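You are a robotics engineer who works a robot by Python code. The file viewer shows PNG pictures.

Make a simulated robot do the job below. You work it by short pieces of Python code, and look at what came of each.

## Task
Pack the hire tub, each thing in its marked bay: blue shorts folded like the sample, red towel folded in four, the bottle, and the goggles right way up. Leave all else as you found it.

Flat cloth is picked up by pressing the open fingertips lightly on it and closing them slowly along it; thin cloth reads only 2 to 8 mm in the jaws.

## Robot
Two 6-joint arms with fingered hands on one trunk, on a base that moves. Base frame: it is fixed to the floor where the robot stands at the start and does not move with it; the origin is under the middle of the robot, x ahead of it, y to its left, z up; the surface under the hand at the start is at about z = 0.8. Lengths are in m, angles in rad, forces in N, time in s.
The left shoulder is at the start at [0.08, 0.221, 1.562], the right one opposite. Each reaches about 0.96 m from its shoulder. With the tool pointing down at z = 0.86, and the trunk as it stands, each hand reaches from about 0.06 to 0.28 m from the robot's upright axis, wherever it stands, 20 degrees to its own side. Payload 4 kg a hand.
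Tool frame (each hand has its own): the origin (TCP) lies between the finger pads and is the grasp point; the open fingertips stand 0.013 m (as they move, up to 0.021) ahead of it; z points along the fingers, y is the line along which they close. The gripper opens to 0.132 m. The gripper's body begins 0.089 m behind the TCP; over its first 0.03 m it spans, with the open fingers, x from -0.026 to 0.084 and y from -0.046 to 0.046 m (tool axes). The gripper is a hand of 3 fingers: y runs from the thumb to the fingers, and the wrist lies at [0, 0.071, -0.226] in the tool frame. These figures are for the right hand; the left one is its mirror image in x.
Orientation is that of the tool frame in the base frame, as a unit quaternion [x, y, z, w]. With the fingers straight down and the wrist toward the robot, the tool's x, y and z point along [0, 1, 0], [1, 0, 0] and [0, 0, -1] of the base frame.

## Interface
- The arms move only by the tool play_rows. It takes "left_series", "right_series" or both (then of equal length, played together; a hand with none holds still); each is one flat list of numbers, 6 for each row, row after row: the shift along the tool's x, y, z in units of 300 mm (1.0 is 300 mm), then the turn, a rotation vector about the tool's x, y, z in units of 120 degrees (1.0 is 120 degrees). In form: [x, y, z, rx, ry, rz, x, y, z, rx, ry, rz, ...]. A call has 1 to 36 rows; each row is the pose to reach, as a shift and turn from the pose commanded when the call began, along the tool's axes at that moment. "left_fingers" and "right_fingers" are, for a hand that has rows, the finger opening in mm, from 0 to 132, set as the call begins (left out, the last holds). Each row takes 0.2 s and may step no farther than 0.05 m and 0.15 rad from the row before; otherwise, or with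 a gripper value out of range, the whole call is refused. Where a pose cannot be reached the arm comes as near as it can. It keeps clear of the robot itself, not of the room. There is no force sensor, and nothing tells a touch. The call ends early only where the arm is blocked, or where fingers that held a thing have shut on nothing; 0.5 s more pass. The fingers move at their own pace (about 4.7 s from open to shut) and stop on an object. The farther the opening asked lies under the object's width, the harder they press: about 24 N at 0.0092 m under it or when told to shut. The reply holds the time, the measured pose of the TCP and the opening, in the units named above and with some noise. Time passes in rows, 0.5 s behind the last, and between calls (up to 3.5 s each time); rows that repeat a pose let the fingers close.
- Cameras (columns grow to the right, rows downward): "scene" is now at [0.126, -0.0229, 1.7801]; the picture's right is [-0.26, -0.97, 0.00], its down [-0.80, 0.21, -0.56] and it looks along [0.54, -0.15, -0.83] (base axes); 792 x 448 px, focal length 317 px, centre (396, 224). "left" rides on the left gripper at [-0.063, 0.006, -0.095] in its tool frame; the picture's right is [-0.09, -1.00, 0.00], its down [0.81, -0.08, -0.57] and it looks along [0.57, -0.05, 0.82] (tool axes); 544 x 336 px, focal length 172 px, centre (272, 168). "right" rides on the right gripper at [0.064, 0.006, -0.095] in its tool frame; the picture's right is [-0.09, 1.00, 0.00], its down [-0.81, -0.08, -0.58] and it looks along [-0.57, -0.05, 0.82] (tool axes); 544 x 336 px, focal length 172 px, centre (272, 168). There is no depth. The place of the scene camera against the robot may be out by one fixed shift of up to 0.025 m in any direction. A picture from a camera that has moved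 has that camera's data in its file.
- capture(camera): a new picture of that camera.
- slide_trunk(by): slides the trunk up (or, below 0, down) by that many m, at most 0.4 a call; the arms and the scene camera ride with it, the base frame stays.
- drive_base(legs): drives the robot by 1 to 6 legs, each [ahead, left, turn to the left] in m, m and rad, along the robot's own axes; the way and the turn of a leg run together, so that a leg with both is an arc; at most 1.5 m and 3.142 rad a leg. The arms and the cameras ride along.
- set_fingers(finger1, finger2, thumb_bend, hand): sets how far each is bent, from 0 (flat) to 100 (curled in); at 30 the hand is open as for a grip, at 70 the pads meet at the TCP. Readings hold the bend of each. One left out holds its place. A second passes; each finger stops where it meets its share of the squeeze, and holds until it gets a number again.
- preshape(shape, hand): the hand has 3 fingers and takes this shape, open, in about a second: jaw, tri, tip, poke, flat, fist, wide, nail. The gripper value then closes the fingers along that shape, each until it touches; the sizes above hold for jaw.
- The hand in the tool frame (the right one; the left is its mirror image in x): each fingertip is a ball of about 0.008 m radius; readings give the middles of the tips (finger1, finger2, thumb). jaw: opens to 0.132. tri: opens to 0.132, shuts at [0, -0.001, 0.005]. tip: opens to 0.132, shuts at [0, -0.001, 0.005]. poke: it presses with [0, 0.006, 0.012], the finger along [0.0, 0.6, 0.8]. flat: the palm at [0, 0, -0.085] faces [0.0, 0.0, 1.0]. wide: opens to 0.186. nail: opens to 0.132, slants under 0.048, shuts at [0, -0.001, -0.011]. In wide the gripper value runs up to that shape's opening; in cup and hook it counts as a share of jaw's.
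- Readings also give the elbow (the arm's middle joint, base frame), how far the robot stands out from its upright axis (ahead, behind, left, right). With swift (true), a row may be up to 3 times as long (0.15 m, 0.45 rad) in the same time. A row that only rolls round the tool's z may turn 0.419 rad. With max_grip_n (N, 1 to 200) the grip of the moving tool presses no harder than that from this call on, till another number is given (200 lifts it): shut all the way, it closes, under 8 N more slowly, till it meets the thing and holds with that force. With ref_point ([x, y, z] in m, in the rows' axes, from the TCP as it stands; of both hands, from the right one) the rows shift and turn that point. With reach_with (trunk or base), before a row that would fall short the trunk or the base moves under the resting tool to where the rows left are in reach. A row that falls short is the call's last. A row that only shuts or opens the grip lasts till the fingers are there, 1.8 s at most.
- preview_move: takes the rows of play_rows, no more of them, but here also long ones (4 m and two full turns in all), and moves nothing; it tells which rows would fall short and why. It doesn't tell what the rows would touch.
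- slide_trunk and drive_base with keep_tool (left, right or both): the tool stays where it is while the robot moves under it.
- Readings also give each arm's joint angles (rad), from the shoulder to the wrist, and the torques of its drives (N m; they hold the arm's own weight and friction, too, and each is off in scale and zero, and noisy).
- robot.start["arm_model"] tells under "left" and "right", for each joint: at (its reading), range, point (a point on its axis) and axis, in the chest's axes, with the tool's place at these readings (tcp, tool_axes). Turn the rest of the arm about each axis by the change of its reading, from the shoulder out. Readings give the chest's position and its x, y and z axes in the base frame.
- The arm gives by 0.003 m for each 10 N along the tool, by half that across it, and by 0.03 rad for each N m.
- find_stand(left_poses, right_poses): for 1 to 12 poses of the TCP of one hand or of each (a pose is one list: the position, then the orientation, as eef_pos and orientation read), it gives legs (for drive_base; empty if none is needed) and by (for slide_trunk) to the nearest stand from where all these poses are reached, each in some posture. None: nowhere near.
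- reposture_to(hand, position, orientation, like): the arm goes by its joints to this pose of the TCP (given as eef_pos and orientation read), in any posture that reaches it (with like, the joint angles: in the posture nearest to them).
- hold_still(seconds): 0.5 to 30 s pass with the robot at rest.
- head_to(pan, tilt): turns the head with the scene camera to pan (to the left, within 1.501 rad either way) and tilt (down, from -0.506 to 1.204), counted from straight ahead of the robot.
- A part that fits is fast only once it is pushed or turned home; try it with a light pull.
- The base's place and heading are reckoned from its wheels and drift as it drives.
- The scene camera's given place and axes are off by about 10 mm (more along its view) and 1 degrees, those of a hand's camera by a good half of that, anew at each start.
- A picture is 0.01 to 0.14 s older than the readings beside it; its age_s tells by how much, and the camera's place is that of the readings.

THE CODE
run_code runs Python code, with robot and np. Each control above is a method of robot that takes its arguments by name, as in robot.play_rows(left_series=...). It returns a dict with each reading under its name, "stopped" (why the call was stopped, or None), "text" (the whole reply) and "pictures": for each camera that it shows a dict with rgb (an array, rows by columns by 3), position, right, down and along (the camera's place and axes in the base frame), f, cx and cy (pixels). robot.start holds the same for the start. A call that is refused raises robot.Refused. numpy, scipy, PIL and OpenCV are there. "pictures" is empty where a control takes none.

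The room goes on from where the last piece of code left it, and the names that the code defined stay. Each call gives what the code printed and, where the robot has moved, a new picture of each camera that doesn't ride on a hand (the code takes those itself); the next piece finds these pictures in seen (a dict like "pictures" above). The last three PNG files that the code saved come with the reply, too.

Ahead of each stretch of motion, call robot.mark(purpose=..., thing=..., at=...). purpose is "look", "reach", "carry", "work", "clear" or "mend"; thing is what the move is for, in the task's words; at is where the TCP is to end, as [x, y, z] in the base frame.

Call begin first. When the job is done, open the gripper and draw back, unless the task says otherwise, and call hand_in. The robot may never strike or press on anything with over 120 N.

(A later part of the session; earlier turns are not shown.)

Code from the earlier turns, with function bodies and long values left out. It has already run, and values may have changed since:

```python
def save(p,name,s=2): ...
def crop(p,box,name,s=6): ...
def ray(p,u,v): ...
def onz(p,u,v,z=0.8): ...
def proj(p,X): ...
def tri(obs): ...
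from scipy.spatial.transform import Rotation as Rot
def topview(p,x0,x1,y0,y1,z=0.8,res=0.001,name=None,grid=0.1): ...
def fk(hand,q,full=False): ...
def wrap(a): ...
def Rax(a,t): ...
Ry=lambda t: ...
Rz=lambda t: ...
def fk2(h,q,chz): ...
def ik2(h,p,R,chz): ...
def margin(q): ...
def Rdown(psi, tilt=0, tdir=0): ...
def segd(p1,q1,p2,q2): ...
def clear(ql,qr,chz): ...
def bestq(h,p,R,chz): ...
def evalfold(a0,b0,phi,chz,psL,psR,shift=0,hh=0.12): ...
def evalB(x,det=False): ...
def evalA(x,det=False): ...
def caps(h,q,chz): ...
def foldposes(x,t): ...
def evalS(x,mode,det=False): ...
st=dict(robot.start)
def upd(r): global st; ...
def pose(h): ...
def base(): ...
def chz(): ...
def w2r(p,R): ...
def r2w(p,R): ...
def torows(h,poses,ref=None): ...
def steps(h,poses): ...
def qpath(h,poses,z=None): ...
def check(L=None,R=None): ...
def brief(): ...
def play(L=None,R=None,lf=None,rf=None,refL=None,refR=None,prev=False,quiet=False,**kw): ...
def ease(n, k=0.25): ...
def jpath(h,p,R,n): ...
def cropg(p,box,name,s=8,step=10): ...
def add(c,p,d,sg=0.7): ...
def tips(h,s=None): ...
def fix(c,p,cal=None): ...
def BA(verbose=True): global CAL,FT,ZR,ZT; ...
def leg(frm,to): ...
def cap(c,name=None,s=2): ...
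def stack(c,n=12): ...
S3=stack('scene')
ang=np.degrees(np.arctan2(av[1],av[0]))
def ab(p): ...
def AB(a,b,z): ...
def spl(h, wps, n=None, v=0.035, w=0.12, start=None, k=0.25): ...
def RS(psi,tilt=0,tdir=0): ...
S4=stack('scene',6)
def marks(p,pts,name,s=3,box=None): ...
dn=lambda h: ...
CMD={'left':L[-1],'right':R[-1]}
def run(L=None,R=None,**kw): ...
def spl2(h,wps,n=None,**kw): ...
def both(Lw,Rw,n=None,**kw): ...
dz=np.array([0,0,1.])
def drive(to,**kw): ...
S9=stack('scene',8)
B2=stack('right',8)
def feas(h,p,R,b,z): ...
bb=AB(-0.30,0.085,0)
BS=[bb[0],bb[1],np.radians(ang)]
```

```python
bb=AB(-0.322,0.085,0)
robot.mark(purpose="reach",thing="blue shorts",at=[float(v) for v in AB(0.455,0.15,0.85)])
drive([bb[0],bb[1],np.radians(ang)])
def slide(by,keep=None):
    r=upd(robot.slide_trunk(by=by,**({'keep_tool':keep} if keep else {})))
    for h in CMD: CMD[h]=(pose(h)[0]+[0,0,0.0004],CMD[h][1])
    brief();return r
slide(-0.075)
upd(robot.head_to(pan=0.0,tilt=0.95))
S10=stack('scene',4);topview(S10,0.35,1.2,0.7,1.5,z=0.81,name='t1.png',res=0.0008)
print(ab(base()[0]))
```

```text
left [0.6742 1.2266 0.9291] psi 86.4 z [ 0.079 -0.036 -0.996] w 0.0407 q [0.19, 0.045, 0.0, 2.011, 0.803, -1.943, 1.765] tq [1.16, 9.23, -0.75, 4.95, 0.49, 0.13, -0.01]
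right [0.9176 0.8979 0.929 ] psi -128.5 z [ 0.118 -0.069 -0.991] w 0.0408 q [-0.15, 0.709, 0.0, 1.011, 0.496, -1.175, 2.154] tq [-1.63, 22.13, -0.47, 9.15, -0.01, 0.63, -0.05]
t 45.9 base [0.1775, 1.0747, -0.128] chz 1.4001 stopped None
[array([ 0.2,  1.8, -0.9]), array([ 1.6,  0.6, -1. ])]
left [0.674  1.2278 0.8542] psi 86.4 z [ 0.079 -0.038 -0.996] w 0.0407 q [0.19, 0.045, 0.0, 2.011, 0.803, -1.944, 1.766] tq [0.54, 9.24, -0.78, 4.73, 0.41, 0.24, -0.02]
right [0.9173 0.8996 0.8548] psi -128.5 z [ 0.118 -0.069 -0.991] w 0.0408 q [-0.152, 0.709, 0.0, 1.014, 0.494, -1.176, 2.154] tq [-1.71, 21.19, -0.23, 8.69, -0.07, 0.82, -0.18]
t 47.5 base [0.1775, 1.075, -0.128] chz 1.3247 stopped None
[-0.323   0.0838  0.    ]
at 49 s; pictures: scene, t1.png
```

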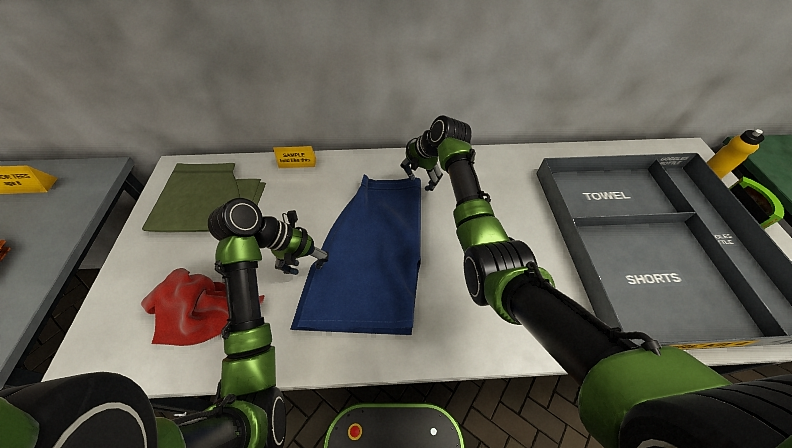

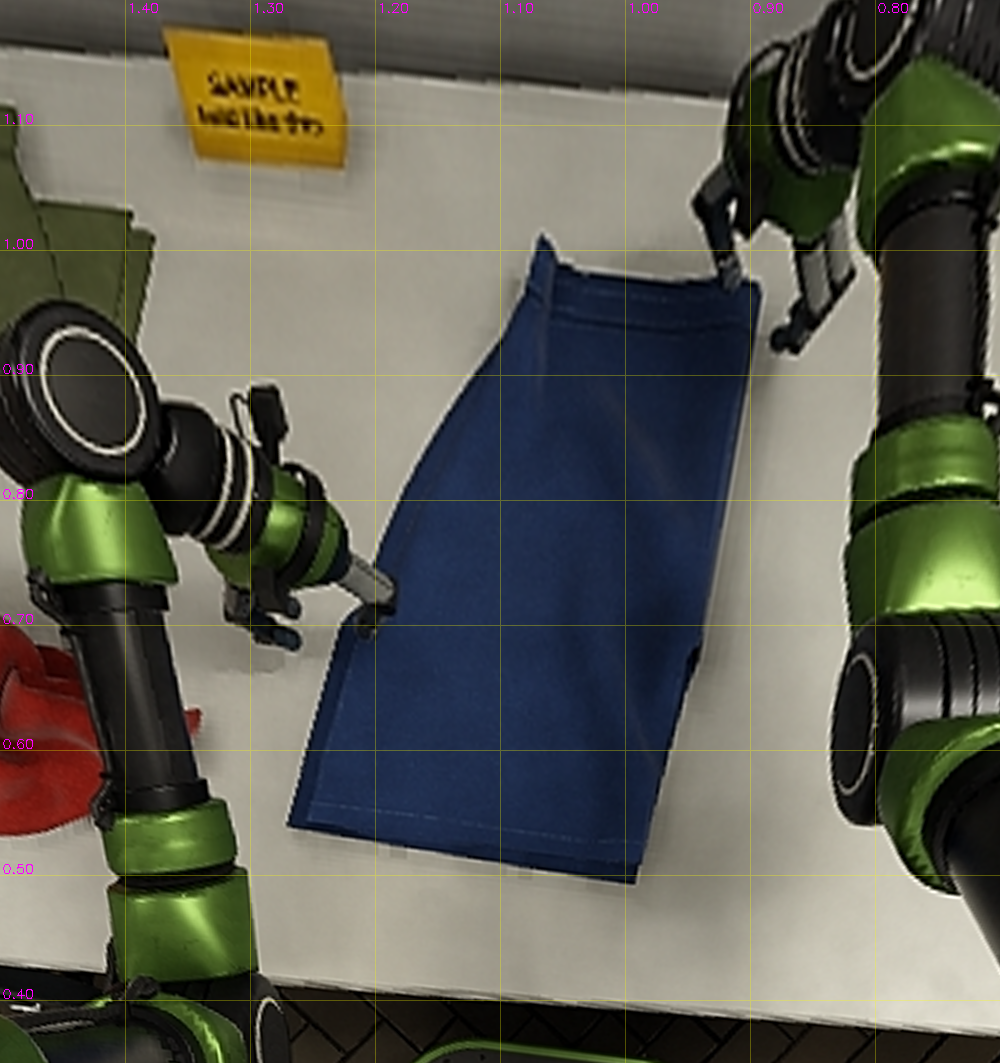

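```python
L,R=both([(AB(0.30,0.24,0.885),RS(120,3,0)),(AB(0.42,0.17,0.88),RS(143,1,0)),(AB(0.456,0.152,0.855),RS(148))],[(AB(0.445,0.01,0.86),RS(-138,3,0)),(AB(0.452,0.022,0.855),RS(-148))])
check(L,R);run(L,R,prev=True)
run(L,R,lf=60,rf=60)
B1=cap('left');B2=cap('right');dn=lambda h,z=0.804:[np.r_[t[:2],z] for t in tips(h)]
marks(B1,dn('left'),'a.png');marks(B2,dn('right'),'b.png')
```

```text
left n 13 step [0.032 0.091] min margin 0.08 at 0 max dq 0.16 end q [-0.18  0.84  0.    0.77  0.29 -0.97  2.68]
right n 13 step [0.004 0.044] min margin 0.31 at 12 max dq 0.05 end q [-0.19  0.83  0.    0.8   0.28 -0.98  2.69]
clearance 0.030 at 12
every row is in reach
left fingertips at the last pose, as now bent (base frame): [[0.946, 1.07, 0.85], [0.931, 1.052, 0.85], [0.983, 1.025, 0.851]]
right fingertips at the last pose, as now bent (base frame): [[0.918, 0.89, 0.849], [0.908, 0.911, 0.849], [0.965, 0.925, 0.85]]
left [0.9602 1.0439 0.8539] psi 140.9 z [ 0.004  0.006 -1.   ] w 0.0598 q [-0.18, 0.836, 0.0, 0.791, 0.278, -0.979, 2.686] tq [0.8, 22.51, -0.71, 5.67, 0.15, 0.41, 0.0]
right [0.9387 0.9127 0.8537] psi -155.1 z [-0.007 -0.003 -1.   ] w 0.0599 q [-0.188, 0.827, 0.0, 0.808, 0.281, -0.993, 2.69] tq [-1.43, 22.68, -0.31, 9.36, -0.16, 0.65, -0.09]
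t 52.7 base [0.1775, 1.075, -0.128] chz 1.3247 stopped None
left meas-cmd mm [ 1.4  1.2 -1.1] rot [ 0.006 -0.004  0.005]
right meas-cmd mm [ 0.5 -1.6 -1.3] rot [-0.003  0.007  0.005]
at 53 s; pictures: scene, a.png, b.png
```

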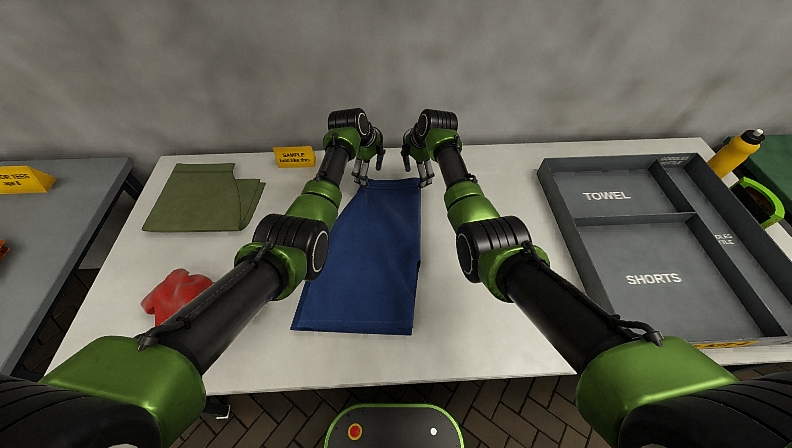

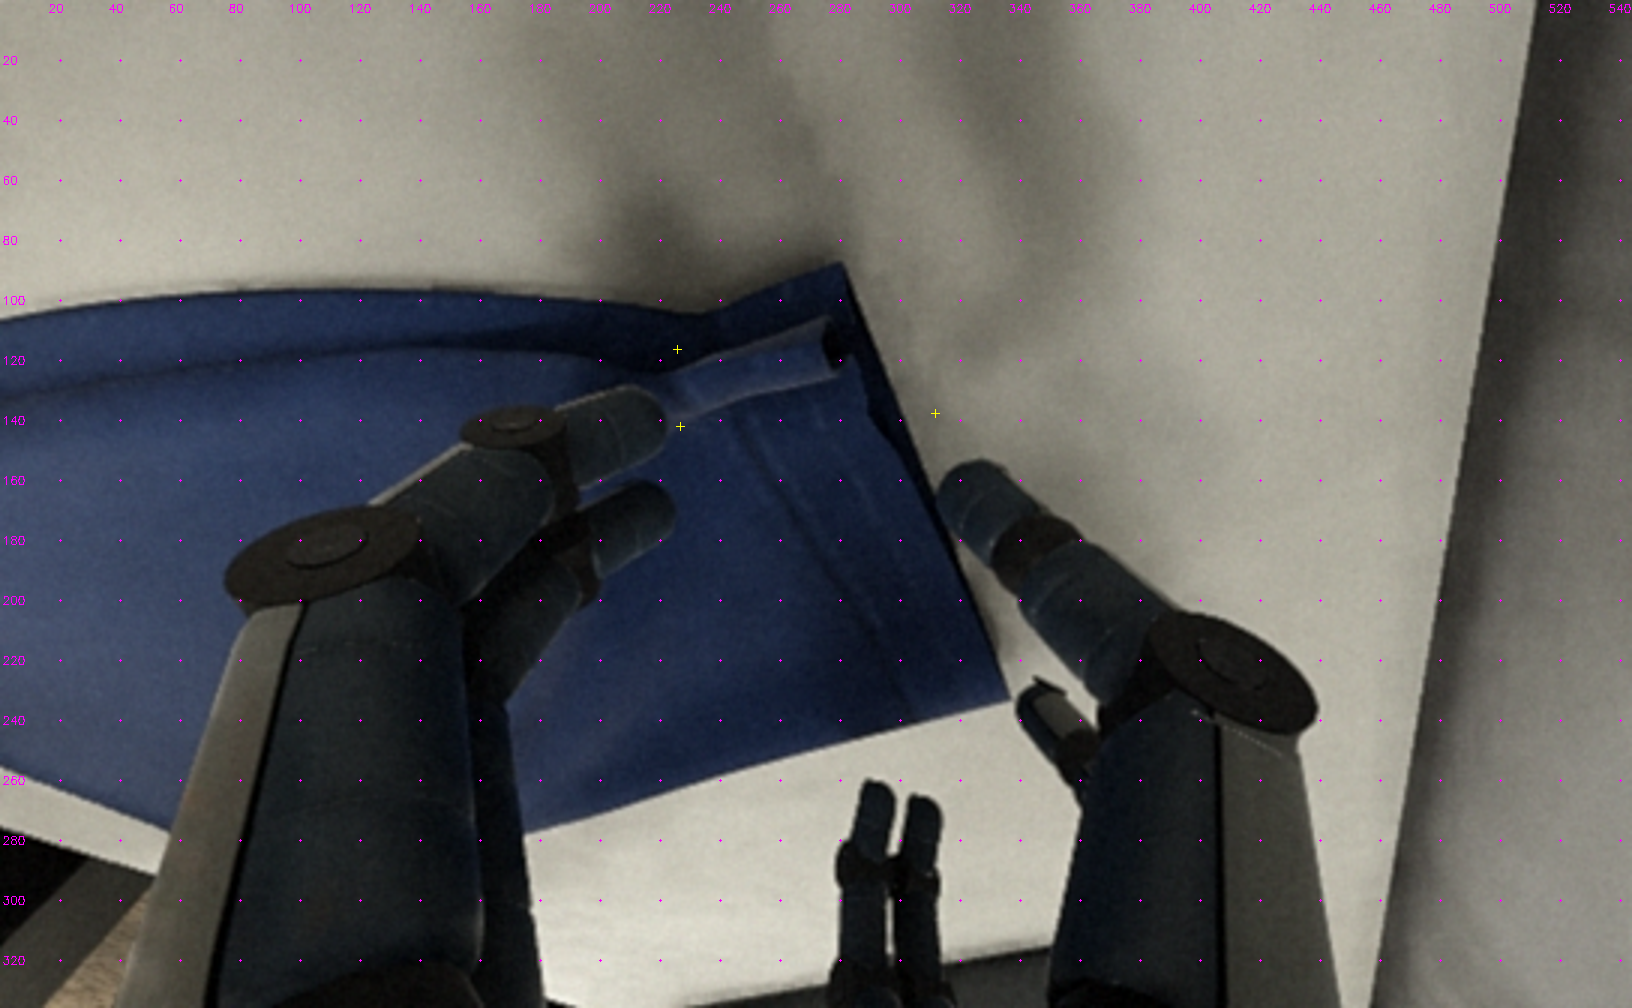

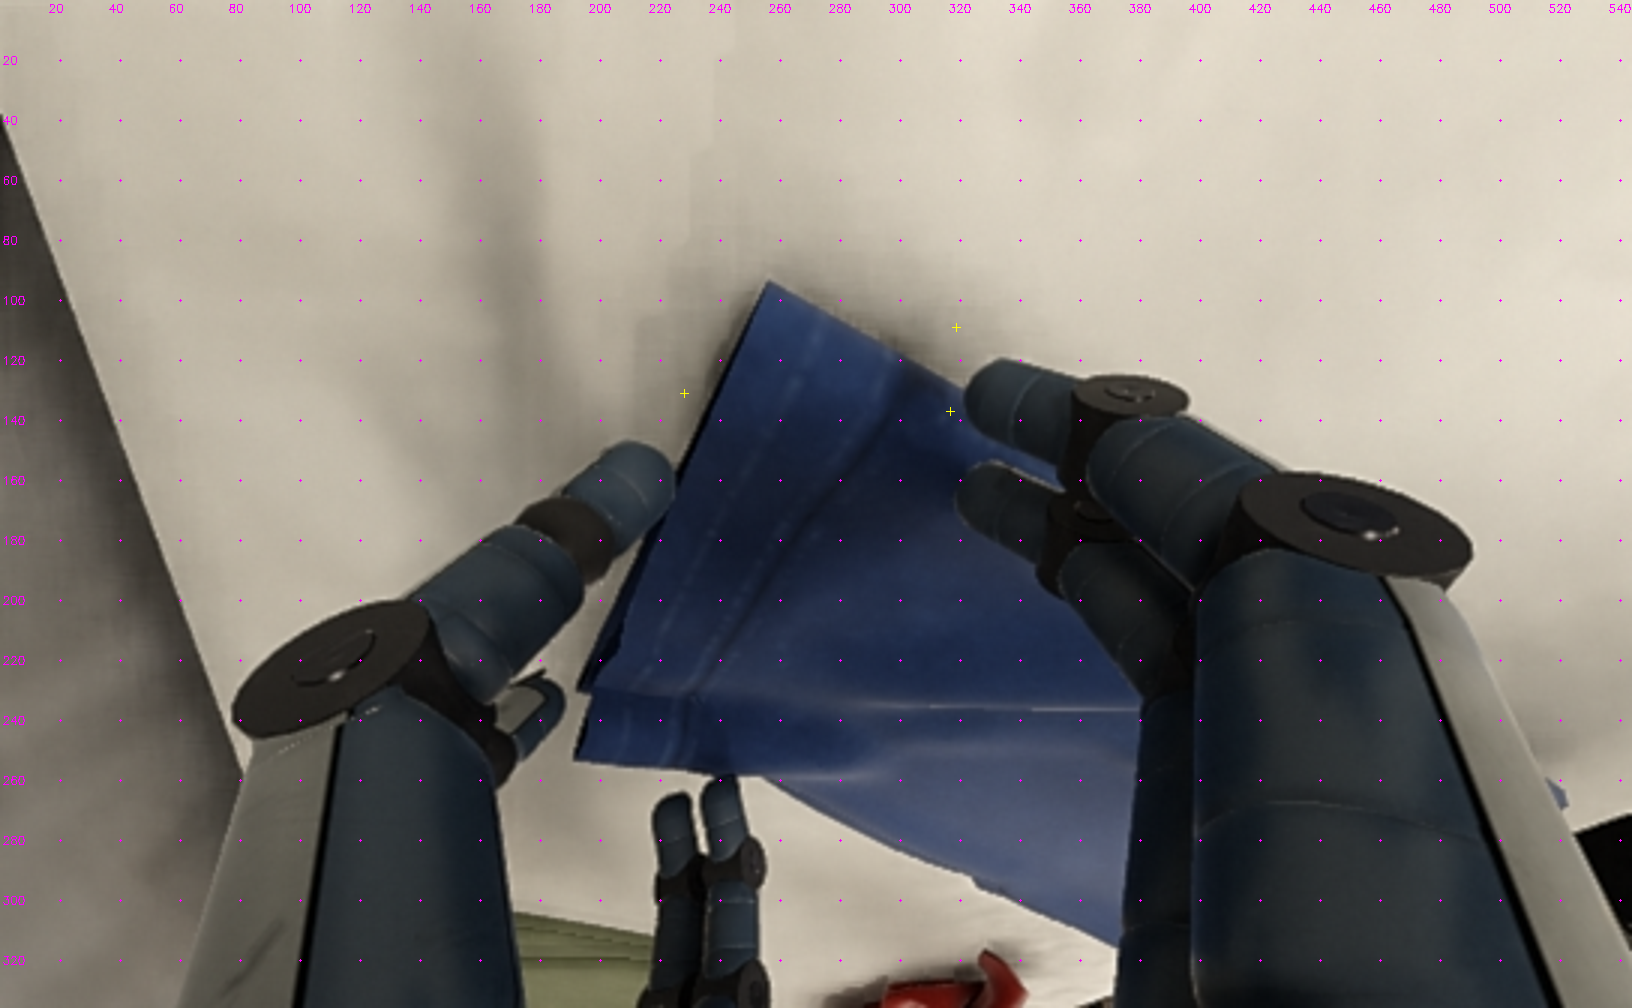

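```python
GL=(AB(0.464,0.146,0.817),RS(148,5,148));GR=(AB(0.460,0.024,0.8165),RS(-148,4,-148))
L,R=both([(AB(0.462,0.13,0.842),RS(148,2,148)),(AB(0.464,0.133,0.828),RS(148,4,148)),GL],[(AB(0.458,0.016,0.842),RS(-148,2,-148)),(AB(0.46,0.018,0.828),RS(-148,3,-148)),GR],n=8)
check(L,R);run(L,R,prev=True)
robot.mark(purpose="reach",thing="blue shorts",at=[float(v) for v in GL[0]])
run(L,R,lf=46,rf=46)
def tipz(): print(st['left_fingertips'],st['right_fingertips']);print(np.array(tips('left'))[:,2]-0.008,np.array(tips('right'))[:,2]-0.008)
def look(box=(120,60,420,260),s=4):
    global B1,B2
    B1=cap('left');B2=cap('right');marks(B1,[],'a.png',s,box);marks(B2,[],'b.png',s,box)
tipz();look()
```

```text
left n 8 step [0.01 0.02] min margin -1.00 at 4 max dq 0.11 end q None
right n 8 step [0.006 0.014] min margin -1.00 at 6 max dq 0.11 end q None
clearance -1.000 at 4
left hand would fall short: row 5, 6, 7, 8 (row 5: the arm is stretched; short by 0.004 m and 0.0 rad; the last pose is in reach with the trunk moved by -0.05 m; with reach_with the robot looks for a place from which the rows are in reach)
right hand would fall short: row 7, 8 (row 7: the arm is stretched; short by 0.003 m and 0.0 rad; the last pose is in reach with the trunk moved by -0.05 m; with reach_with the robot looks for a place from which the rows are in reach)
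left fingertips at the last pose, as now bent (base frame): [[0.945, 1.07, 0.815], [0.93, 1.051, 0.815], [0.997, 1.012, 0.809]]
right fingertips at the last pose, as now bent (base frame): [[0.917, 0.886, 0.813], [0.906, 0.908, 0.813], [0.981, 0.929, 0.808]]
left [0.967  1.0218 0.8328] psi 141.0 z [-0.043  0.039 -0.998] w 0.0458 q [-0.213, 1.112, 0.0, 0.19, 0.307, -0.709, 2.627] tq [0.53, 23.66, -0.8, 5.55, 0.12, 0.3, 0.04]
right [0.9458 0.9072 0.8289] psi -155.1 z [-0.049 -0.021 -0.999] w 0.0451 q [-0.185, 0.942, 0.0, 0.52, 0.295, -0.871, 2.642] tq [-1.77, 23.1, -0.75, 8.29, -0.34, 0.64, -0.08]
t 55.1 base [0.1775, 1.075, -0.128] chz 1.3247 stopped None
left meas-cmd mm [  1.  -13.9  15.8] rot [-0.016 -0.025  0.006]
right meas-cmd mm [-0.6 -8.1 12.4] rot [ 0.008 -0.014  0.005]
[[-0.0124, 0.0316, 0.0047], [0.0118, 0.0312, 0.0053], [0.0003, -0.0326, 0.0041]] [[0.0119, 0.0311, 0.0056], [-0.0118, 0.0308, 0.0057], [0.0003, -0.0321, 0.0038]]
[0.822  0.8213 0.8188] [0.8169 0.8169 0.8154]
at 55 s; pictures: scene, a.png, b.png
```

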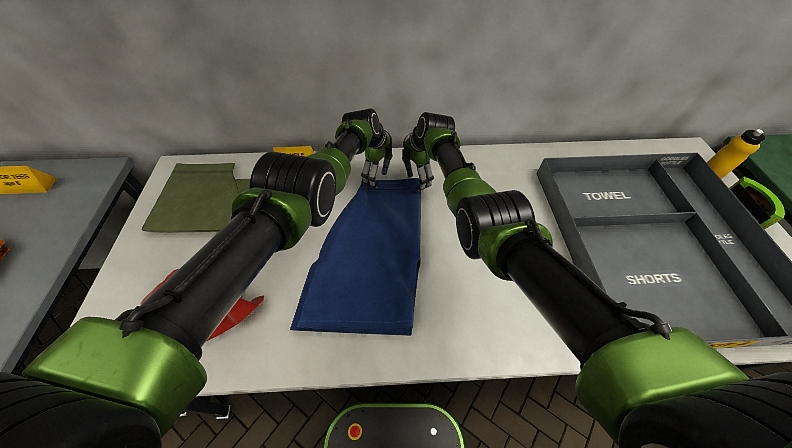

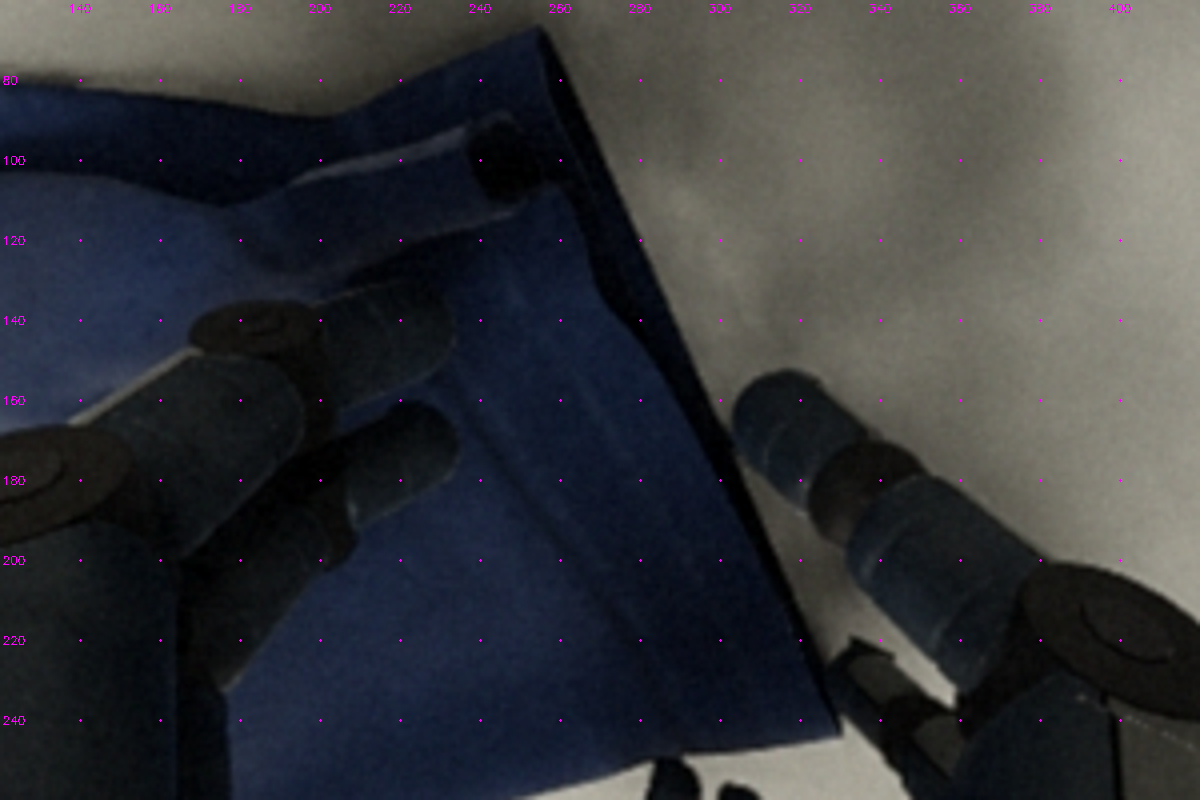

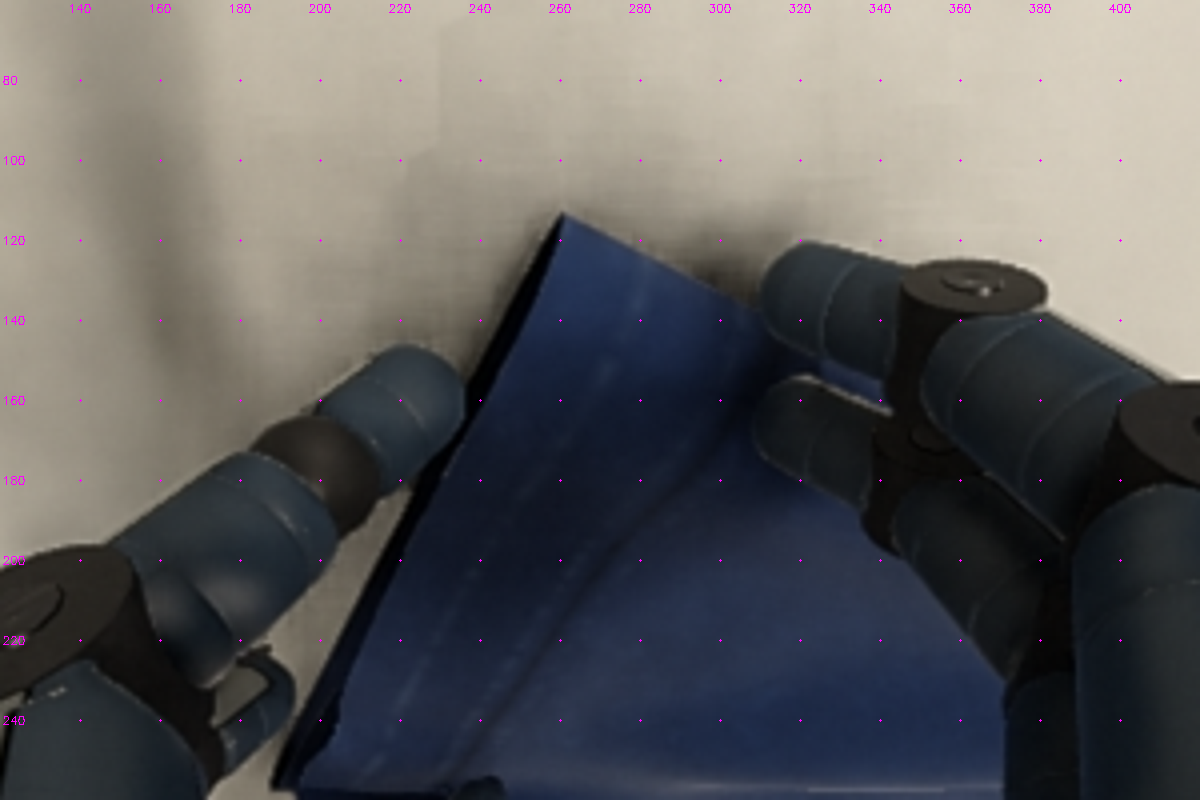

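```python
def ok(L=None,R=None,m=0.02,c=0.01):
    check(L,R)
    ms=(qpath('left',L)[1] if L else [])+(qpath('right',R)[1] if R else [])
    t=play(L,R,refL=CMD['left'],refR=CMD['right'],prev=True)['text']
    return min(ms)>m and 'every row is in reach' in t
_play=play
def play(L=None,R=None,prev=False,**kw):
    if not prev: return _play(L,R,**kw)
    a={}
    if L is not None:a['left_series']=torows('left',L,kw.get('refL'))
    if R is not None:a['right_series']=torows('right',R,kw.get('refR'))
    r=robot.preview_move(**a);print('\n'.join(l for l in r['text'].split('\n') if 'fingertips' not in l));return r
robot.mark(purpose="reach",thing="blue shorts",at=[float(v) for v in GL[0]])
slide(-0.03,'both')
for h in CMD: CMD[h]=pose(h)
L,R=both([(AB(0.464,0.143,0.826),RS(148,4,148)),GL],[GR],n=5)
if ok(L,R):
    run(L,R);tipz();look()
```

```text
left [0.967  1.0223 0.8324] psi 141.0 z [-0.043  0.039 -0.998] w 0.0458 q [-0.213, 1.211, 0.0, 0.01, 0.34, -0.632, 2.585] tq [0.8, 24.73, -0.76, 5.32, 0.05, 0.25, 0.07]
right [0.945  0.9064 0.8293] psi -155.0 z [-0.049 -0.021 -0.999] w 0.045 q [-0.183, 0.922, 0.0, 0.595, 0.283, -0.923, 2.66] tq [-1.79, 23.9, -0.48, 9.19, -0.18, 0.62, 0.03]
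t 56.1 base [0.1775, 1.075, -0.128] chz 1.3144 stopped None
left n 5 step [0.005 0.009] min margin -1.00 at 2 max dq 0.30 end q None
right n 5 step [0.004 0.004] min margin -0.06 at 4 max dq 0.08 end q [-0.2   1.05  0.    0.29  0.3  -0.77  2.62]
clearance -1.000 at 2
left hand would fall short: row 5 (row 5: the arm is stretched; short by 0.004 m and 0.0 rad; the last pose is in reach with the trunk moved by -0.05 m; with reach_with the robot looks for a place from which the rows are in reach)
at 56 s; pictures: scene
```

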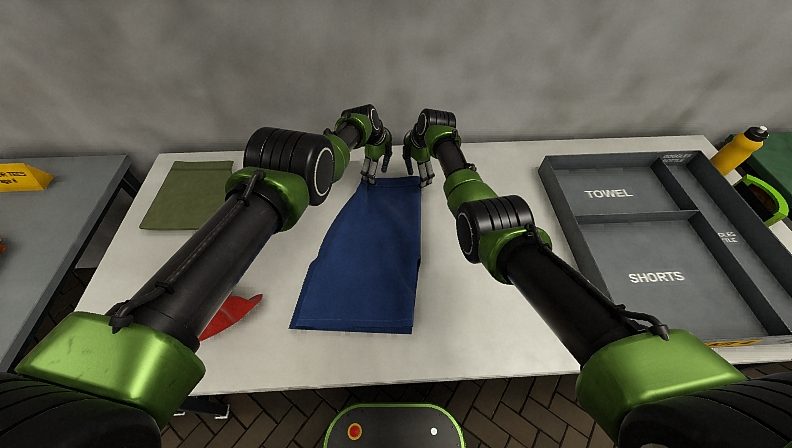

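```python
print(st['text'][:300])
L,R=both([(AB(0.46,0.134,0.873),RS(148,4,148))],[(AB(0.458,0.018,0.868),RS(-148,3,-148))],n=6)
print(ok(L,R))
q0=np.array(st['left_joint angles']);q1=qpath('left',L)[0][-1]
for s in np.linspace(0,1,6): print(ab(r2w(*fk2('left',q0+(q1-q0)*s,chz())[:2])[0]))
```

```text
time_s: 56.1
left_eef_pos: [0.967, 1.0223, 0.8324]
left_orientation: [-0.43, 0.902, 0.027, -0.011]
left_gripper_width: 0.0458
left_shape: jaw
left_bend: [56.0, 56.0, 56.0]
left_fingertips: [[-0.0124, 0.0316, 0.0047], [0.0118, 0.0312, 0.0053], [0.0003, -0.0326, 0.0041]]
left_joint angles: [-0.213, 1.
left n 6 step [0.008 0.003] min margin 0.02 at 0 max dq 0.36 end q [-0.21  0.95  0.    0.65  0.24 -1.02  2.73]
right n 6 step [0.008 0.001] min margin 0.22 at 0 max dq 0.04 end q [-0.19  0.9   0.    0.73  0.26 -1.04  2.71]
clearance 0.007 at 5
left hand would fall short: row 2, 3, 4, 5, 6 (row 2: joint 3 at its end (1 is at the shoulder); short by 0.009 m and 0.0 rad; another posture of the arm reaches the last pose; with reach_with the robot looks for a place from which the rows are in reach)
False
[0.4651 0.1328 0.8356]
[0.4696 0.1304 0.8413]
[0.4713 0.1294 0.848 ]
[0.4702 0.1297 0.8555]
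[0.4665 0.1313 0.8639]
[0.46  0.134 0.873]
at 56 s; pictures: scene
```

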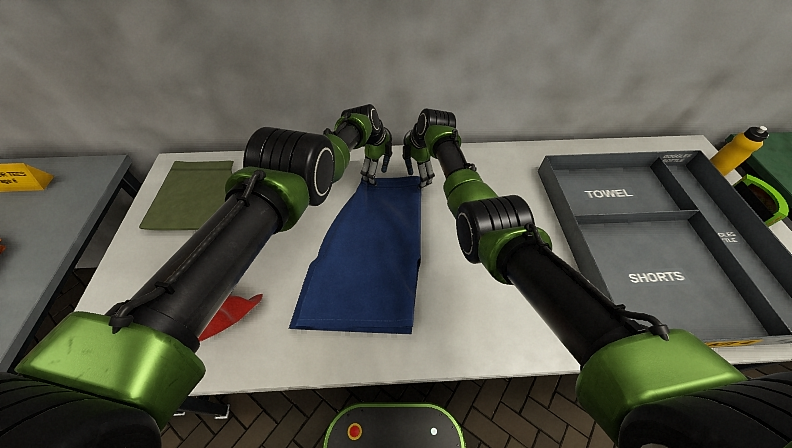

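```python
tp,tR=AB(0.46,0.14,0.875),RS(148,4,148);q1,_=bestq('left',*w2r(tp,tR),chz())
robot.mark(purpose="mend",thing="blue shorts",at=[float(v) for v in tp])
r=upd(robot.reposture_to(hand='left',position=[float(v) for v in tp],orientation=[float(v) for v in Rot.from_matrix(tR).as_quat()],like=[float(v) for v in q1]));brief()
if st['left_joint angles'][3]>0.4:
    slide(-0.032,'right')
    for h in CMD: CMD[h]=pose(h)
    print(ab(pose('left')[0]),ab(pose('right')[0]))
```

```text
left [0.9621 1.0307 0.8734] psi 140.5 z [-0.054  0.041 -0.998] w 0.0458 q [-0.202, 0.932, 0.0, 0.705, 0.244, -1.049, 2.724] tq [0.64, 23.63, -1.03, 5.43, 0.16, 0.4, 0.05]
right [0.9451 0.9067 0.8289] psi -155.1 z [-0.049 -0.021 -0.999] w 0.045 q [-0.183, 0.923, 0.0, 0.59, 0.283, -0.92, 2.66] tq [-1.47, 23.73, -0.18, 8.37, -0.24, 0.75, -0.05]
t 57.9 base [0.1775, 1.075, -0.128] chz 1.3141 stopped None
left [0.9622 1.0309 0.8427] psi 140.5 z [-0.054  0.039 -0.998] w 0.0458 q [-0.202, 0.934, 0.0, 0.703, 0.244, -1.049, 2.724] tq [0.84, 22.61, -0.88, 5.72, 0.2, 0.46, -0.01]
right [0.9447 0.907  0.83  ] psi -155.1 z [-0.049 -0.021 -0.999] w 0.045 q [-0.183, 0.901, 0.0, 0.731, 0.262, -1.033, 2.698] tq [-1.41, 23.43, -0.2, 8.81, -0.15, 0.82, -0.14]
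t 59.2 base [0.1775, 1.075, -0.128] chz 1.2826 stopped None
[0.4609 0.1407 0.8427] [0.4594 0.0156 0.83  ]
at 59 s; pictures: scene
```

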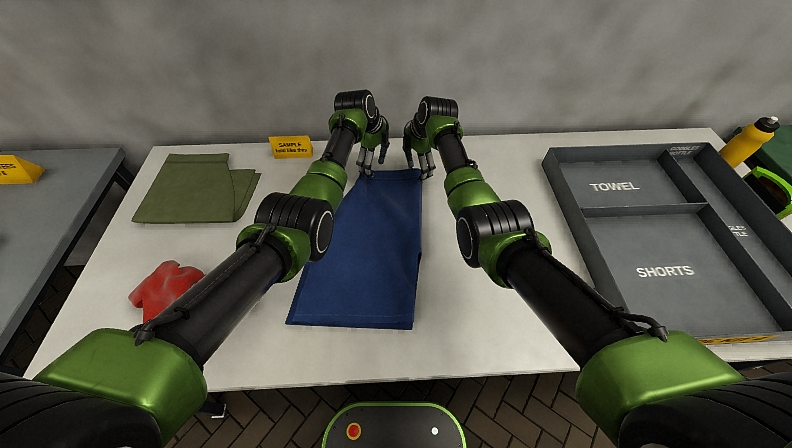

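```python
GL=(AB(0.4625,0.146,0.8165),RS(148,4.5,148));GR=(AB(0.459,0.024,0.8165),RS(-148,4,-148))
L,R=both([(AB(0.462,0.137,0.829),RS(148,4,148)),GL],[(AB(0.459,0.018,0.825),RS(-148,3.5,-148)),GR],n=6)
if ok(L,R):
    robot.mark(purpose="reach",thing="blue shorts",at=[float(v) for v in GL[0]])
    run(L,R);tipz();look()
```

```text
left n 6 step [0.006 0.003] min margin 0.16 at 5 max dq 0.06 end q [-0.2   0.99  0.    0.51  0.26 -0.93  2.68]
right n 6 step [0.003 0.005] min margin 0.24 at 5 max dq 0.05 end q [-0.2   0.95  0.    0.59  0.26 -0.96  2.7 ]
clearance 0.008 at 3
every row is in reach
left [0.9645 1.0348 0.8169] psi 141.1 z [-0.065  0.062 -0.996] w 0.0463 q [-0.201, 0.986, 0.0, 0.531, 0.239, -0.944, 2.704] tq [1.18, 21.61, -0.79, 4.96, -0.02, 0.27, -0.06]
right [0.9453 0.9152 0.8169] psi -155.6 z [-0.064 -0.03  -0.997] w 0.0462 q [-0.201, 0.939, 0.0, 0.621, 0.248, -0.974, 2.707] tq [-2.17, 22.36, -0.76, 7.7, 0.01, 0.78, -0.09]
t 61.3 base [0.1775, 1.075, -0.128] chz 1.2827 stopped None
left meas-cmd mm [ 0.  -1.1  0.4] rot [0.013 0.004 0.008]
right meas-cmd mm [-0.1 -0.2  0.4] rot [-0.001  0.001 -0.003]
[[-0.0118, 0.0297, 0.0059], [0.0118, 0.0312, 0.0053], [0.0003, -0.0326, 0.0041]] [[0.0119, 0.0311, 0.0056], [-0.0124, 0.0302, 0.0044], [0.0003, -0.0321, 0.0038]]
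[0.8058 0.8063 0.8019] [0.8055 0.8066 0.8028]
at 61 s; pictures: scene, a.png, b.png
```

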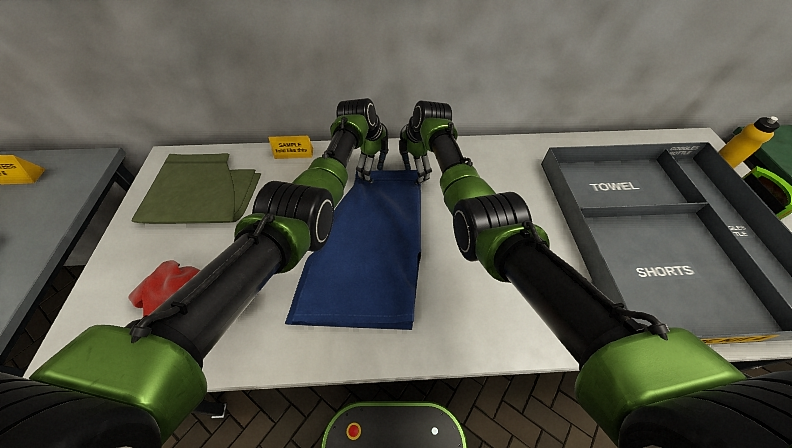

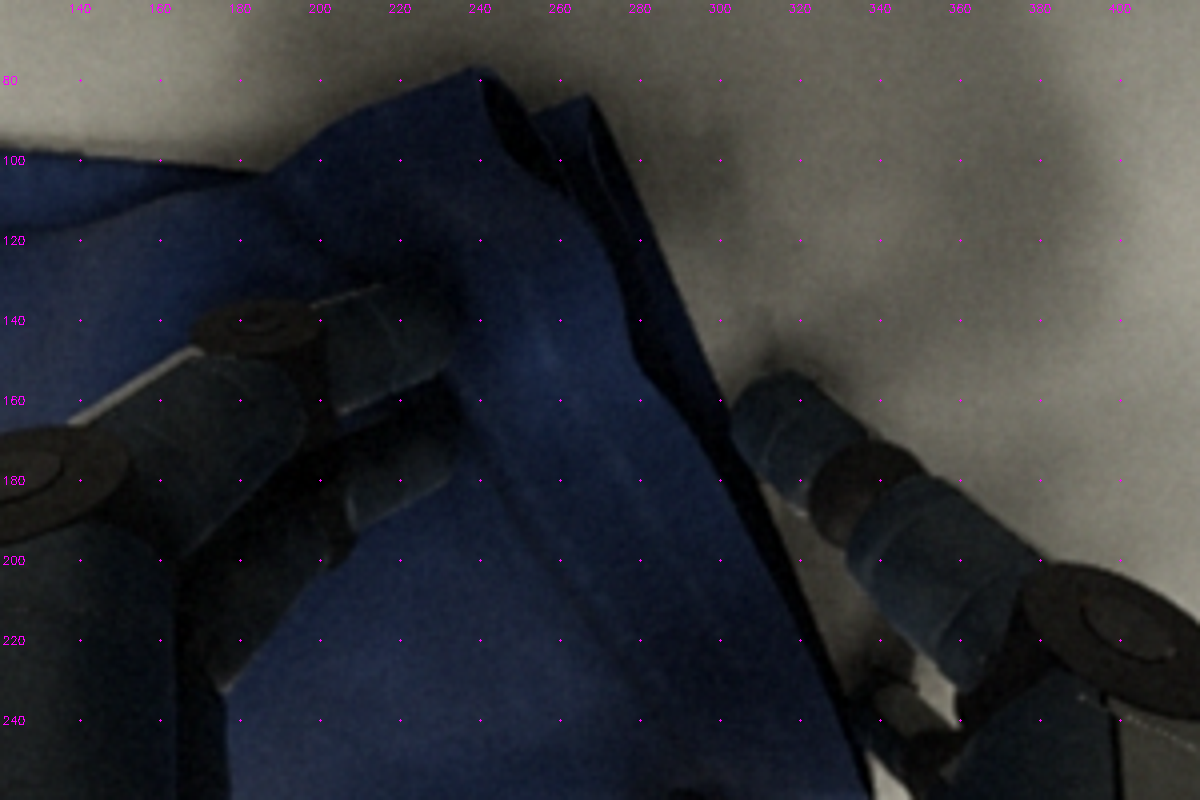

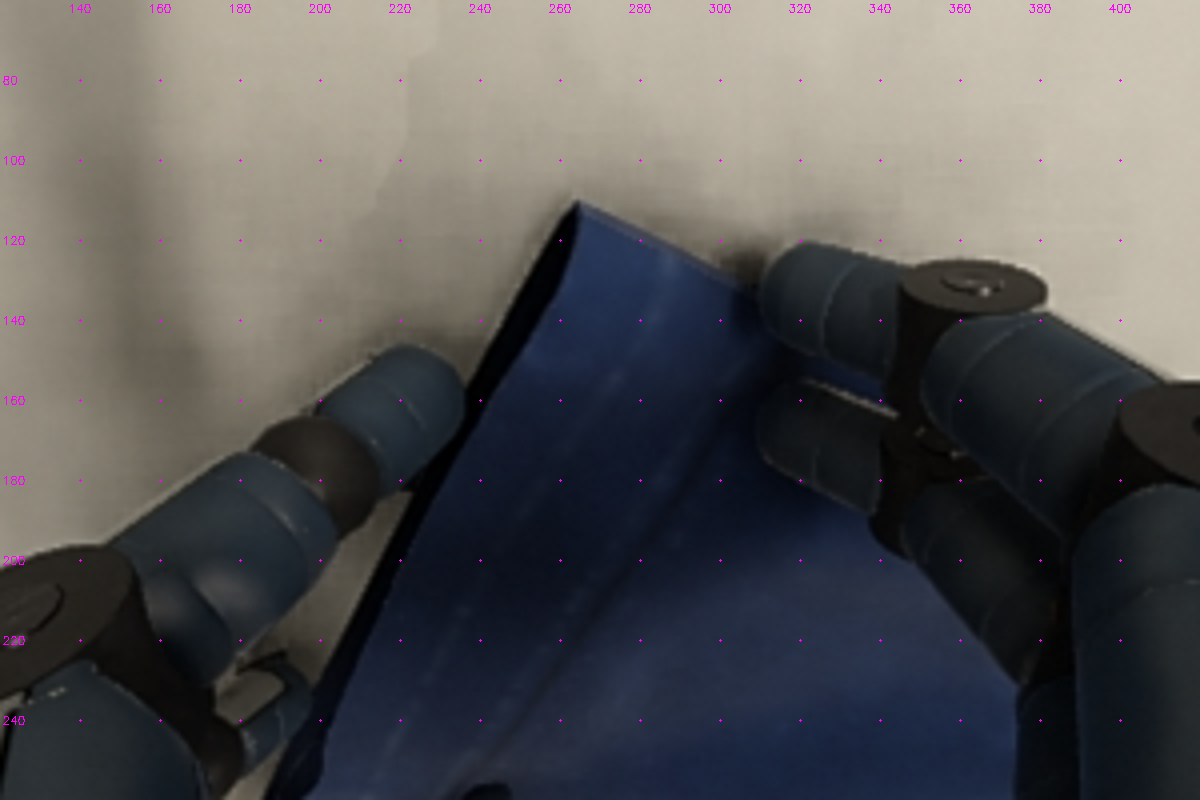

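```python
def closing(G,shift,d0,d1,n=10,nc=8):
    y=G[1][:,1].copy();y[2]=0;y/=np.linalg.norm(y)
    return [(G[0]+y*shift*min(1,(i+1.5)/nc)-dz*(d0+(d1-d0)*min(1,(i+1)/nc)),G[1]) for i in range(n)]
L=closing(GL,0.017,0.0015,0.0035);R=closing(GR,0.017,0.002,0.004)
if ok(L,R):
    run(L,R,lf=0,rf=0);tipz();look()
```

```text
left n 10 step [0.005 0.016] min margin 0.20 at 0 max dq 0.03 end q [-0.19  0.89  0.    0.7   0.25 -1.02  2.7 ]
right n 10 step [0.004 0.004] min margin 0.27 at 0 max dq 0.02 end q [-0.19  0.86  0.    0.75  0.25 -1.03  2.71]
clearance 0.014 at 0
every row is in reach
left [0.9505 1.0467 0.8181] psi 141.1 z [-0.064  0.06  -0.996] w 0.0056 q [-0.19, 0.883, 0.0, 0.73, 0.23, -1.04, 2.719] tq [1.0, 17.99, -0.97, 2.37, -0.25, 0.72, -0.1]
right [0.9298 0.9089 0.8158] psi -155.5 z [-0.062 -0.029 -0.998] w 0.005 q [-0.19, 0.853, 0.0, 0.777, 0.246, -1.044, 2.717] tq [-1.01, 18.55, 0.02, 6.51, -0.62, 0.23, -0.12]
t 64.0 base [0.1775, 1.075, -0.128] chz 1.2827 stopped None
left meas-cmd mm [-0.8 -0.   5.1] rot [0.011 0.003 0.008]
right meas-cmd mm [-0.1  0.6  3.3] rot [-0.    -0.002 -0.002]
[[-0.0117, 0.0064, 0.0061], [0.0116, 0.0084, 0.0057], [-0.0003, -0.0175, 0.004]] [[0.0114, 0.0028, 0.0047], [-0.012, 0.0054, 0.0024], [0.0, -0.0101, 0.0017]]
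[0.8047 0.8051 0.8046] [0.8033 0.8058 0.8054]
at 64 s; pictures: scene, a.png, b.png
```

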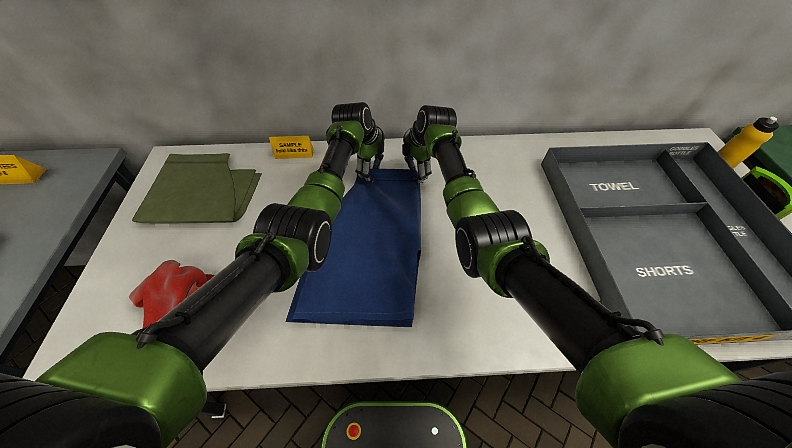

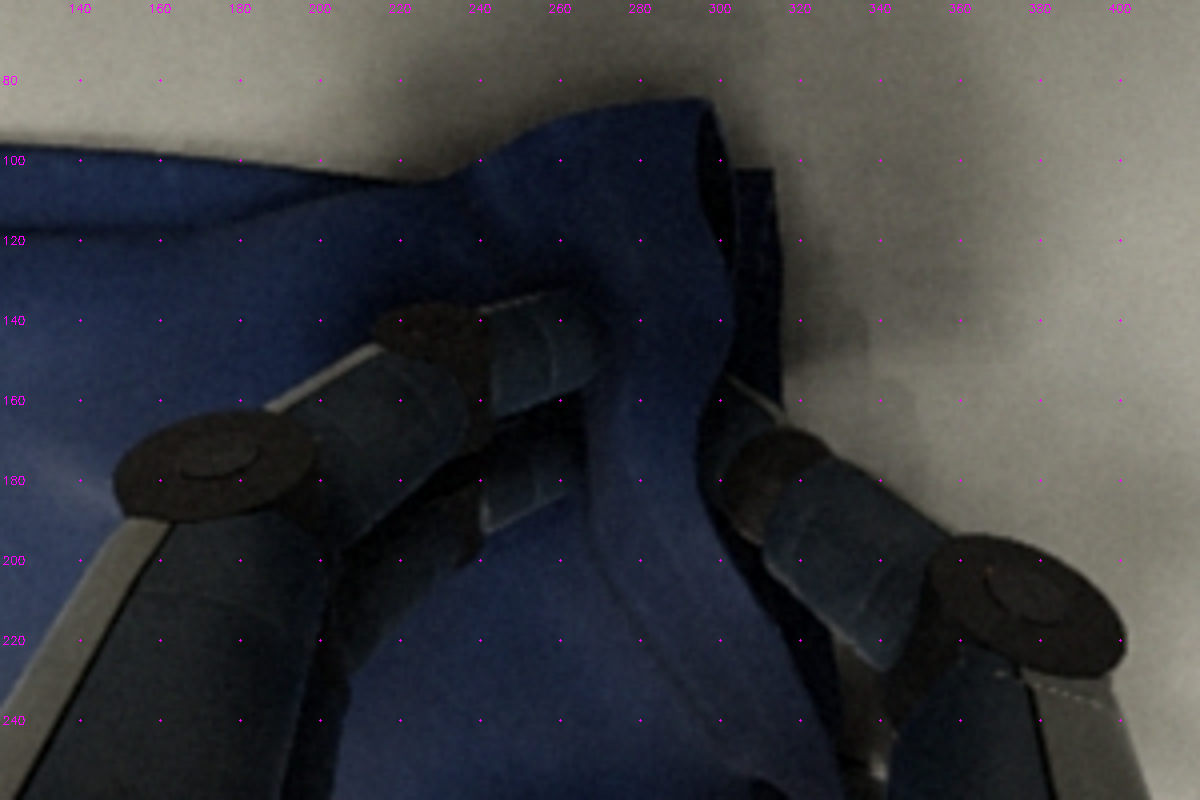

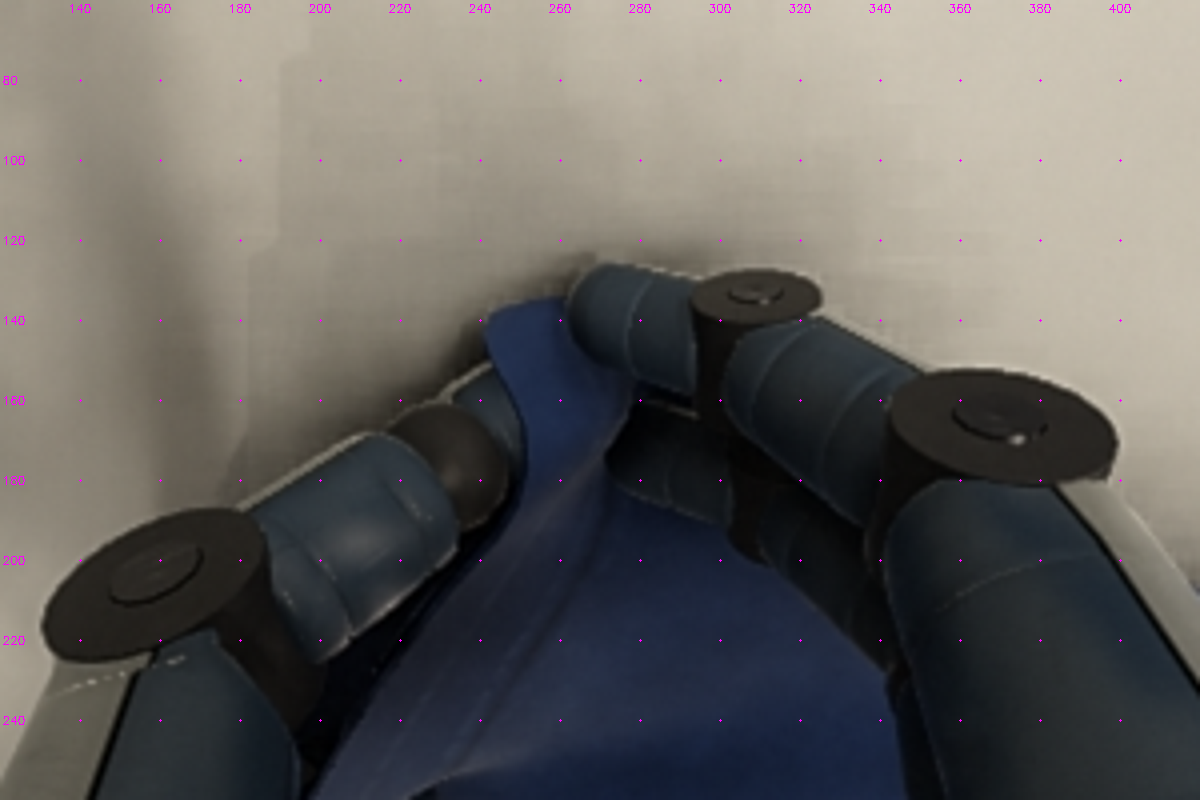

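```python
pl,pr=ab(CMD['left'][0]),ab(CMD['right'][0]);print(pl,pr)
L,R=both([(AB(pl[0]-0.005,pl[1]-0.002,0.835),RS(148,3,148)),(AB(pl[0]-0.03,pl[1]-0.003,0.88),RS(146))],[(AB(pr[0]-0.005,pr[1]+0.002,0.835),RS(-148,3,-148)),(AB(pr[0]-0.03,pr[1]+0.003,0.88),RS(-146))],n=6)
if ok(L,R):
    robot.mark(purpose="work",thing="blue shorts",at=[float(v) for v in L[-1][0]])
    run(L,R);tipz();look((0,0,544,336),3)
```

```text
[0.4481 0.155  0.813 ] [0.4446 0.015  0.8125]
left n 6 step [0.015 0.022] min margin 0.26 at 5 max dq 0.10 end q [-0.19  0.73  0.    1.18  0.27 -1.27  2.74]
right n 6 step [0.015 0.018] min margin 0.26 at 5 max dq 0.09 end q [-0.19  0.72  0.    1.2   0.27 -1.27  2.75]
clearance 0.028 at 1
every row is in reach
left [0.92   1.0465 0.8806] psi 138.9 z [-0.002  0.01  -1.   ] w 0.0062 q [-0.192, 0.723, 0.0, 1.201, 0.257, -1.279, 2.749] tq [0.61, 21.39, -0.88, 5.79, 0.19, 0.44, 0.04]
right [0.9014 0.9152 0.8786] psi -153.3 z [-0.002 -0.003 -1.   ] w 0.0043 q [-0.194, 0.716, 0.0, 1.21, 0.26, -1.276, 2.751] tq [-1.5, 21.75, -0.53, 8.9, -0.14, 0.93, -0.11]
t 66.5 base [0.1775, 1.075, -0.128] chz 1.2826 stopped None
left meas-cmd mm [-1.2 -1.1  0.6] rot [0.01  0.002 0.005]
right meas-cmd mm [ 0.9  0.1 -1.4] rot [-0.003  0.002  0.   ]
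[[-0.0116, 0.0031, 0.0038], [0.0124, 0.0041, 0.0043], [0.0004, -0.0129, 0.0022]] [[0.0114, 0.0028, 0.0047], [-0.0121, 0.0045, 0.0022], [0.0, -0.0101, 0.0017]]
[0.8689 0.8683 0.8703] [0.8659 0.8684 0.8689]
at 66 s; pictures: scene, a.png, b.png
```

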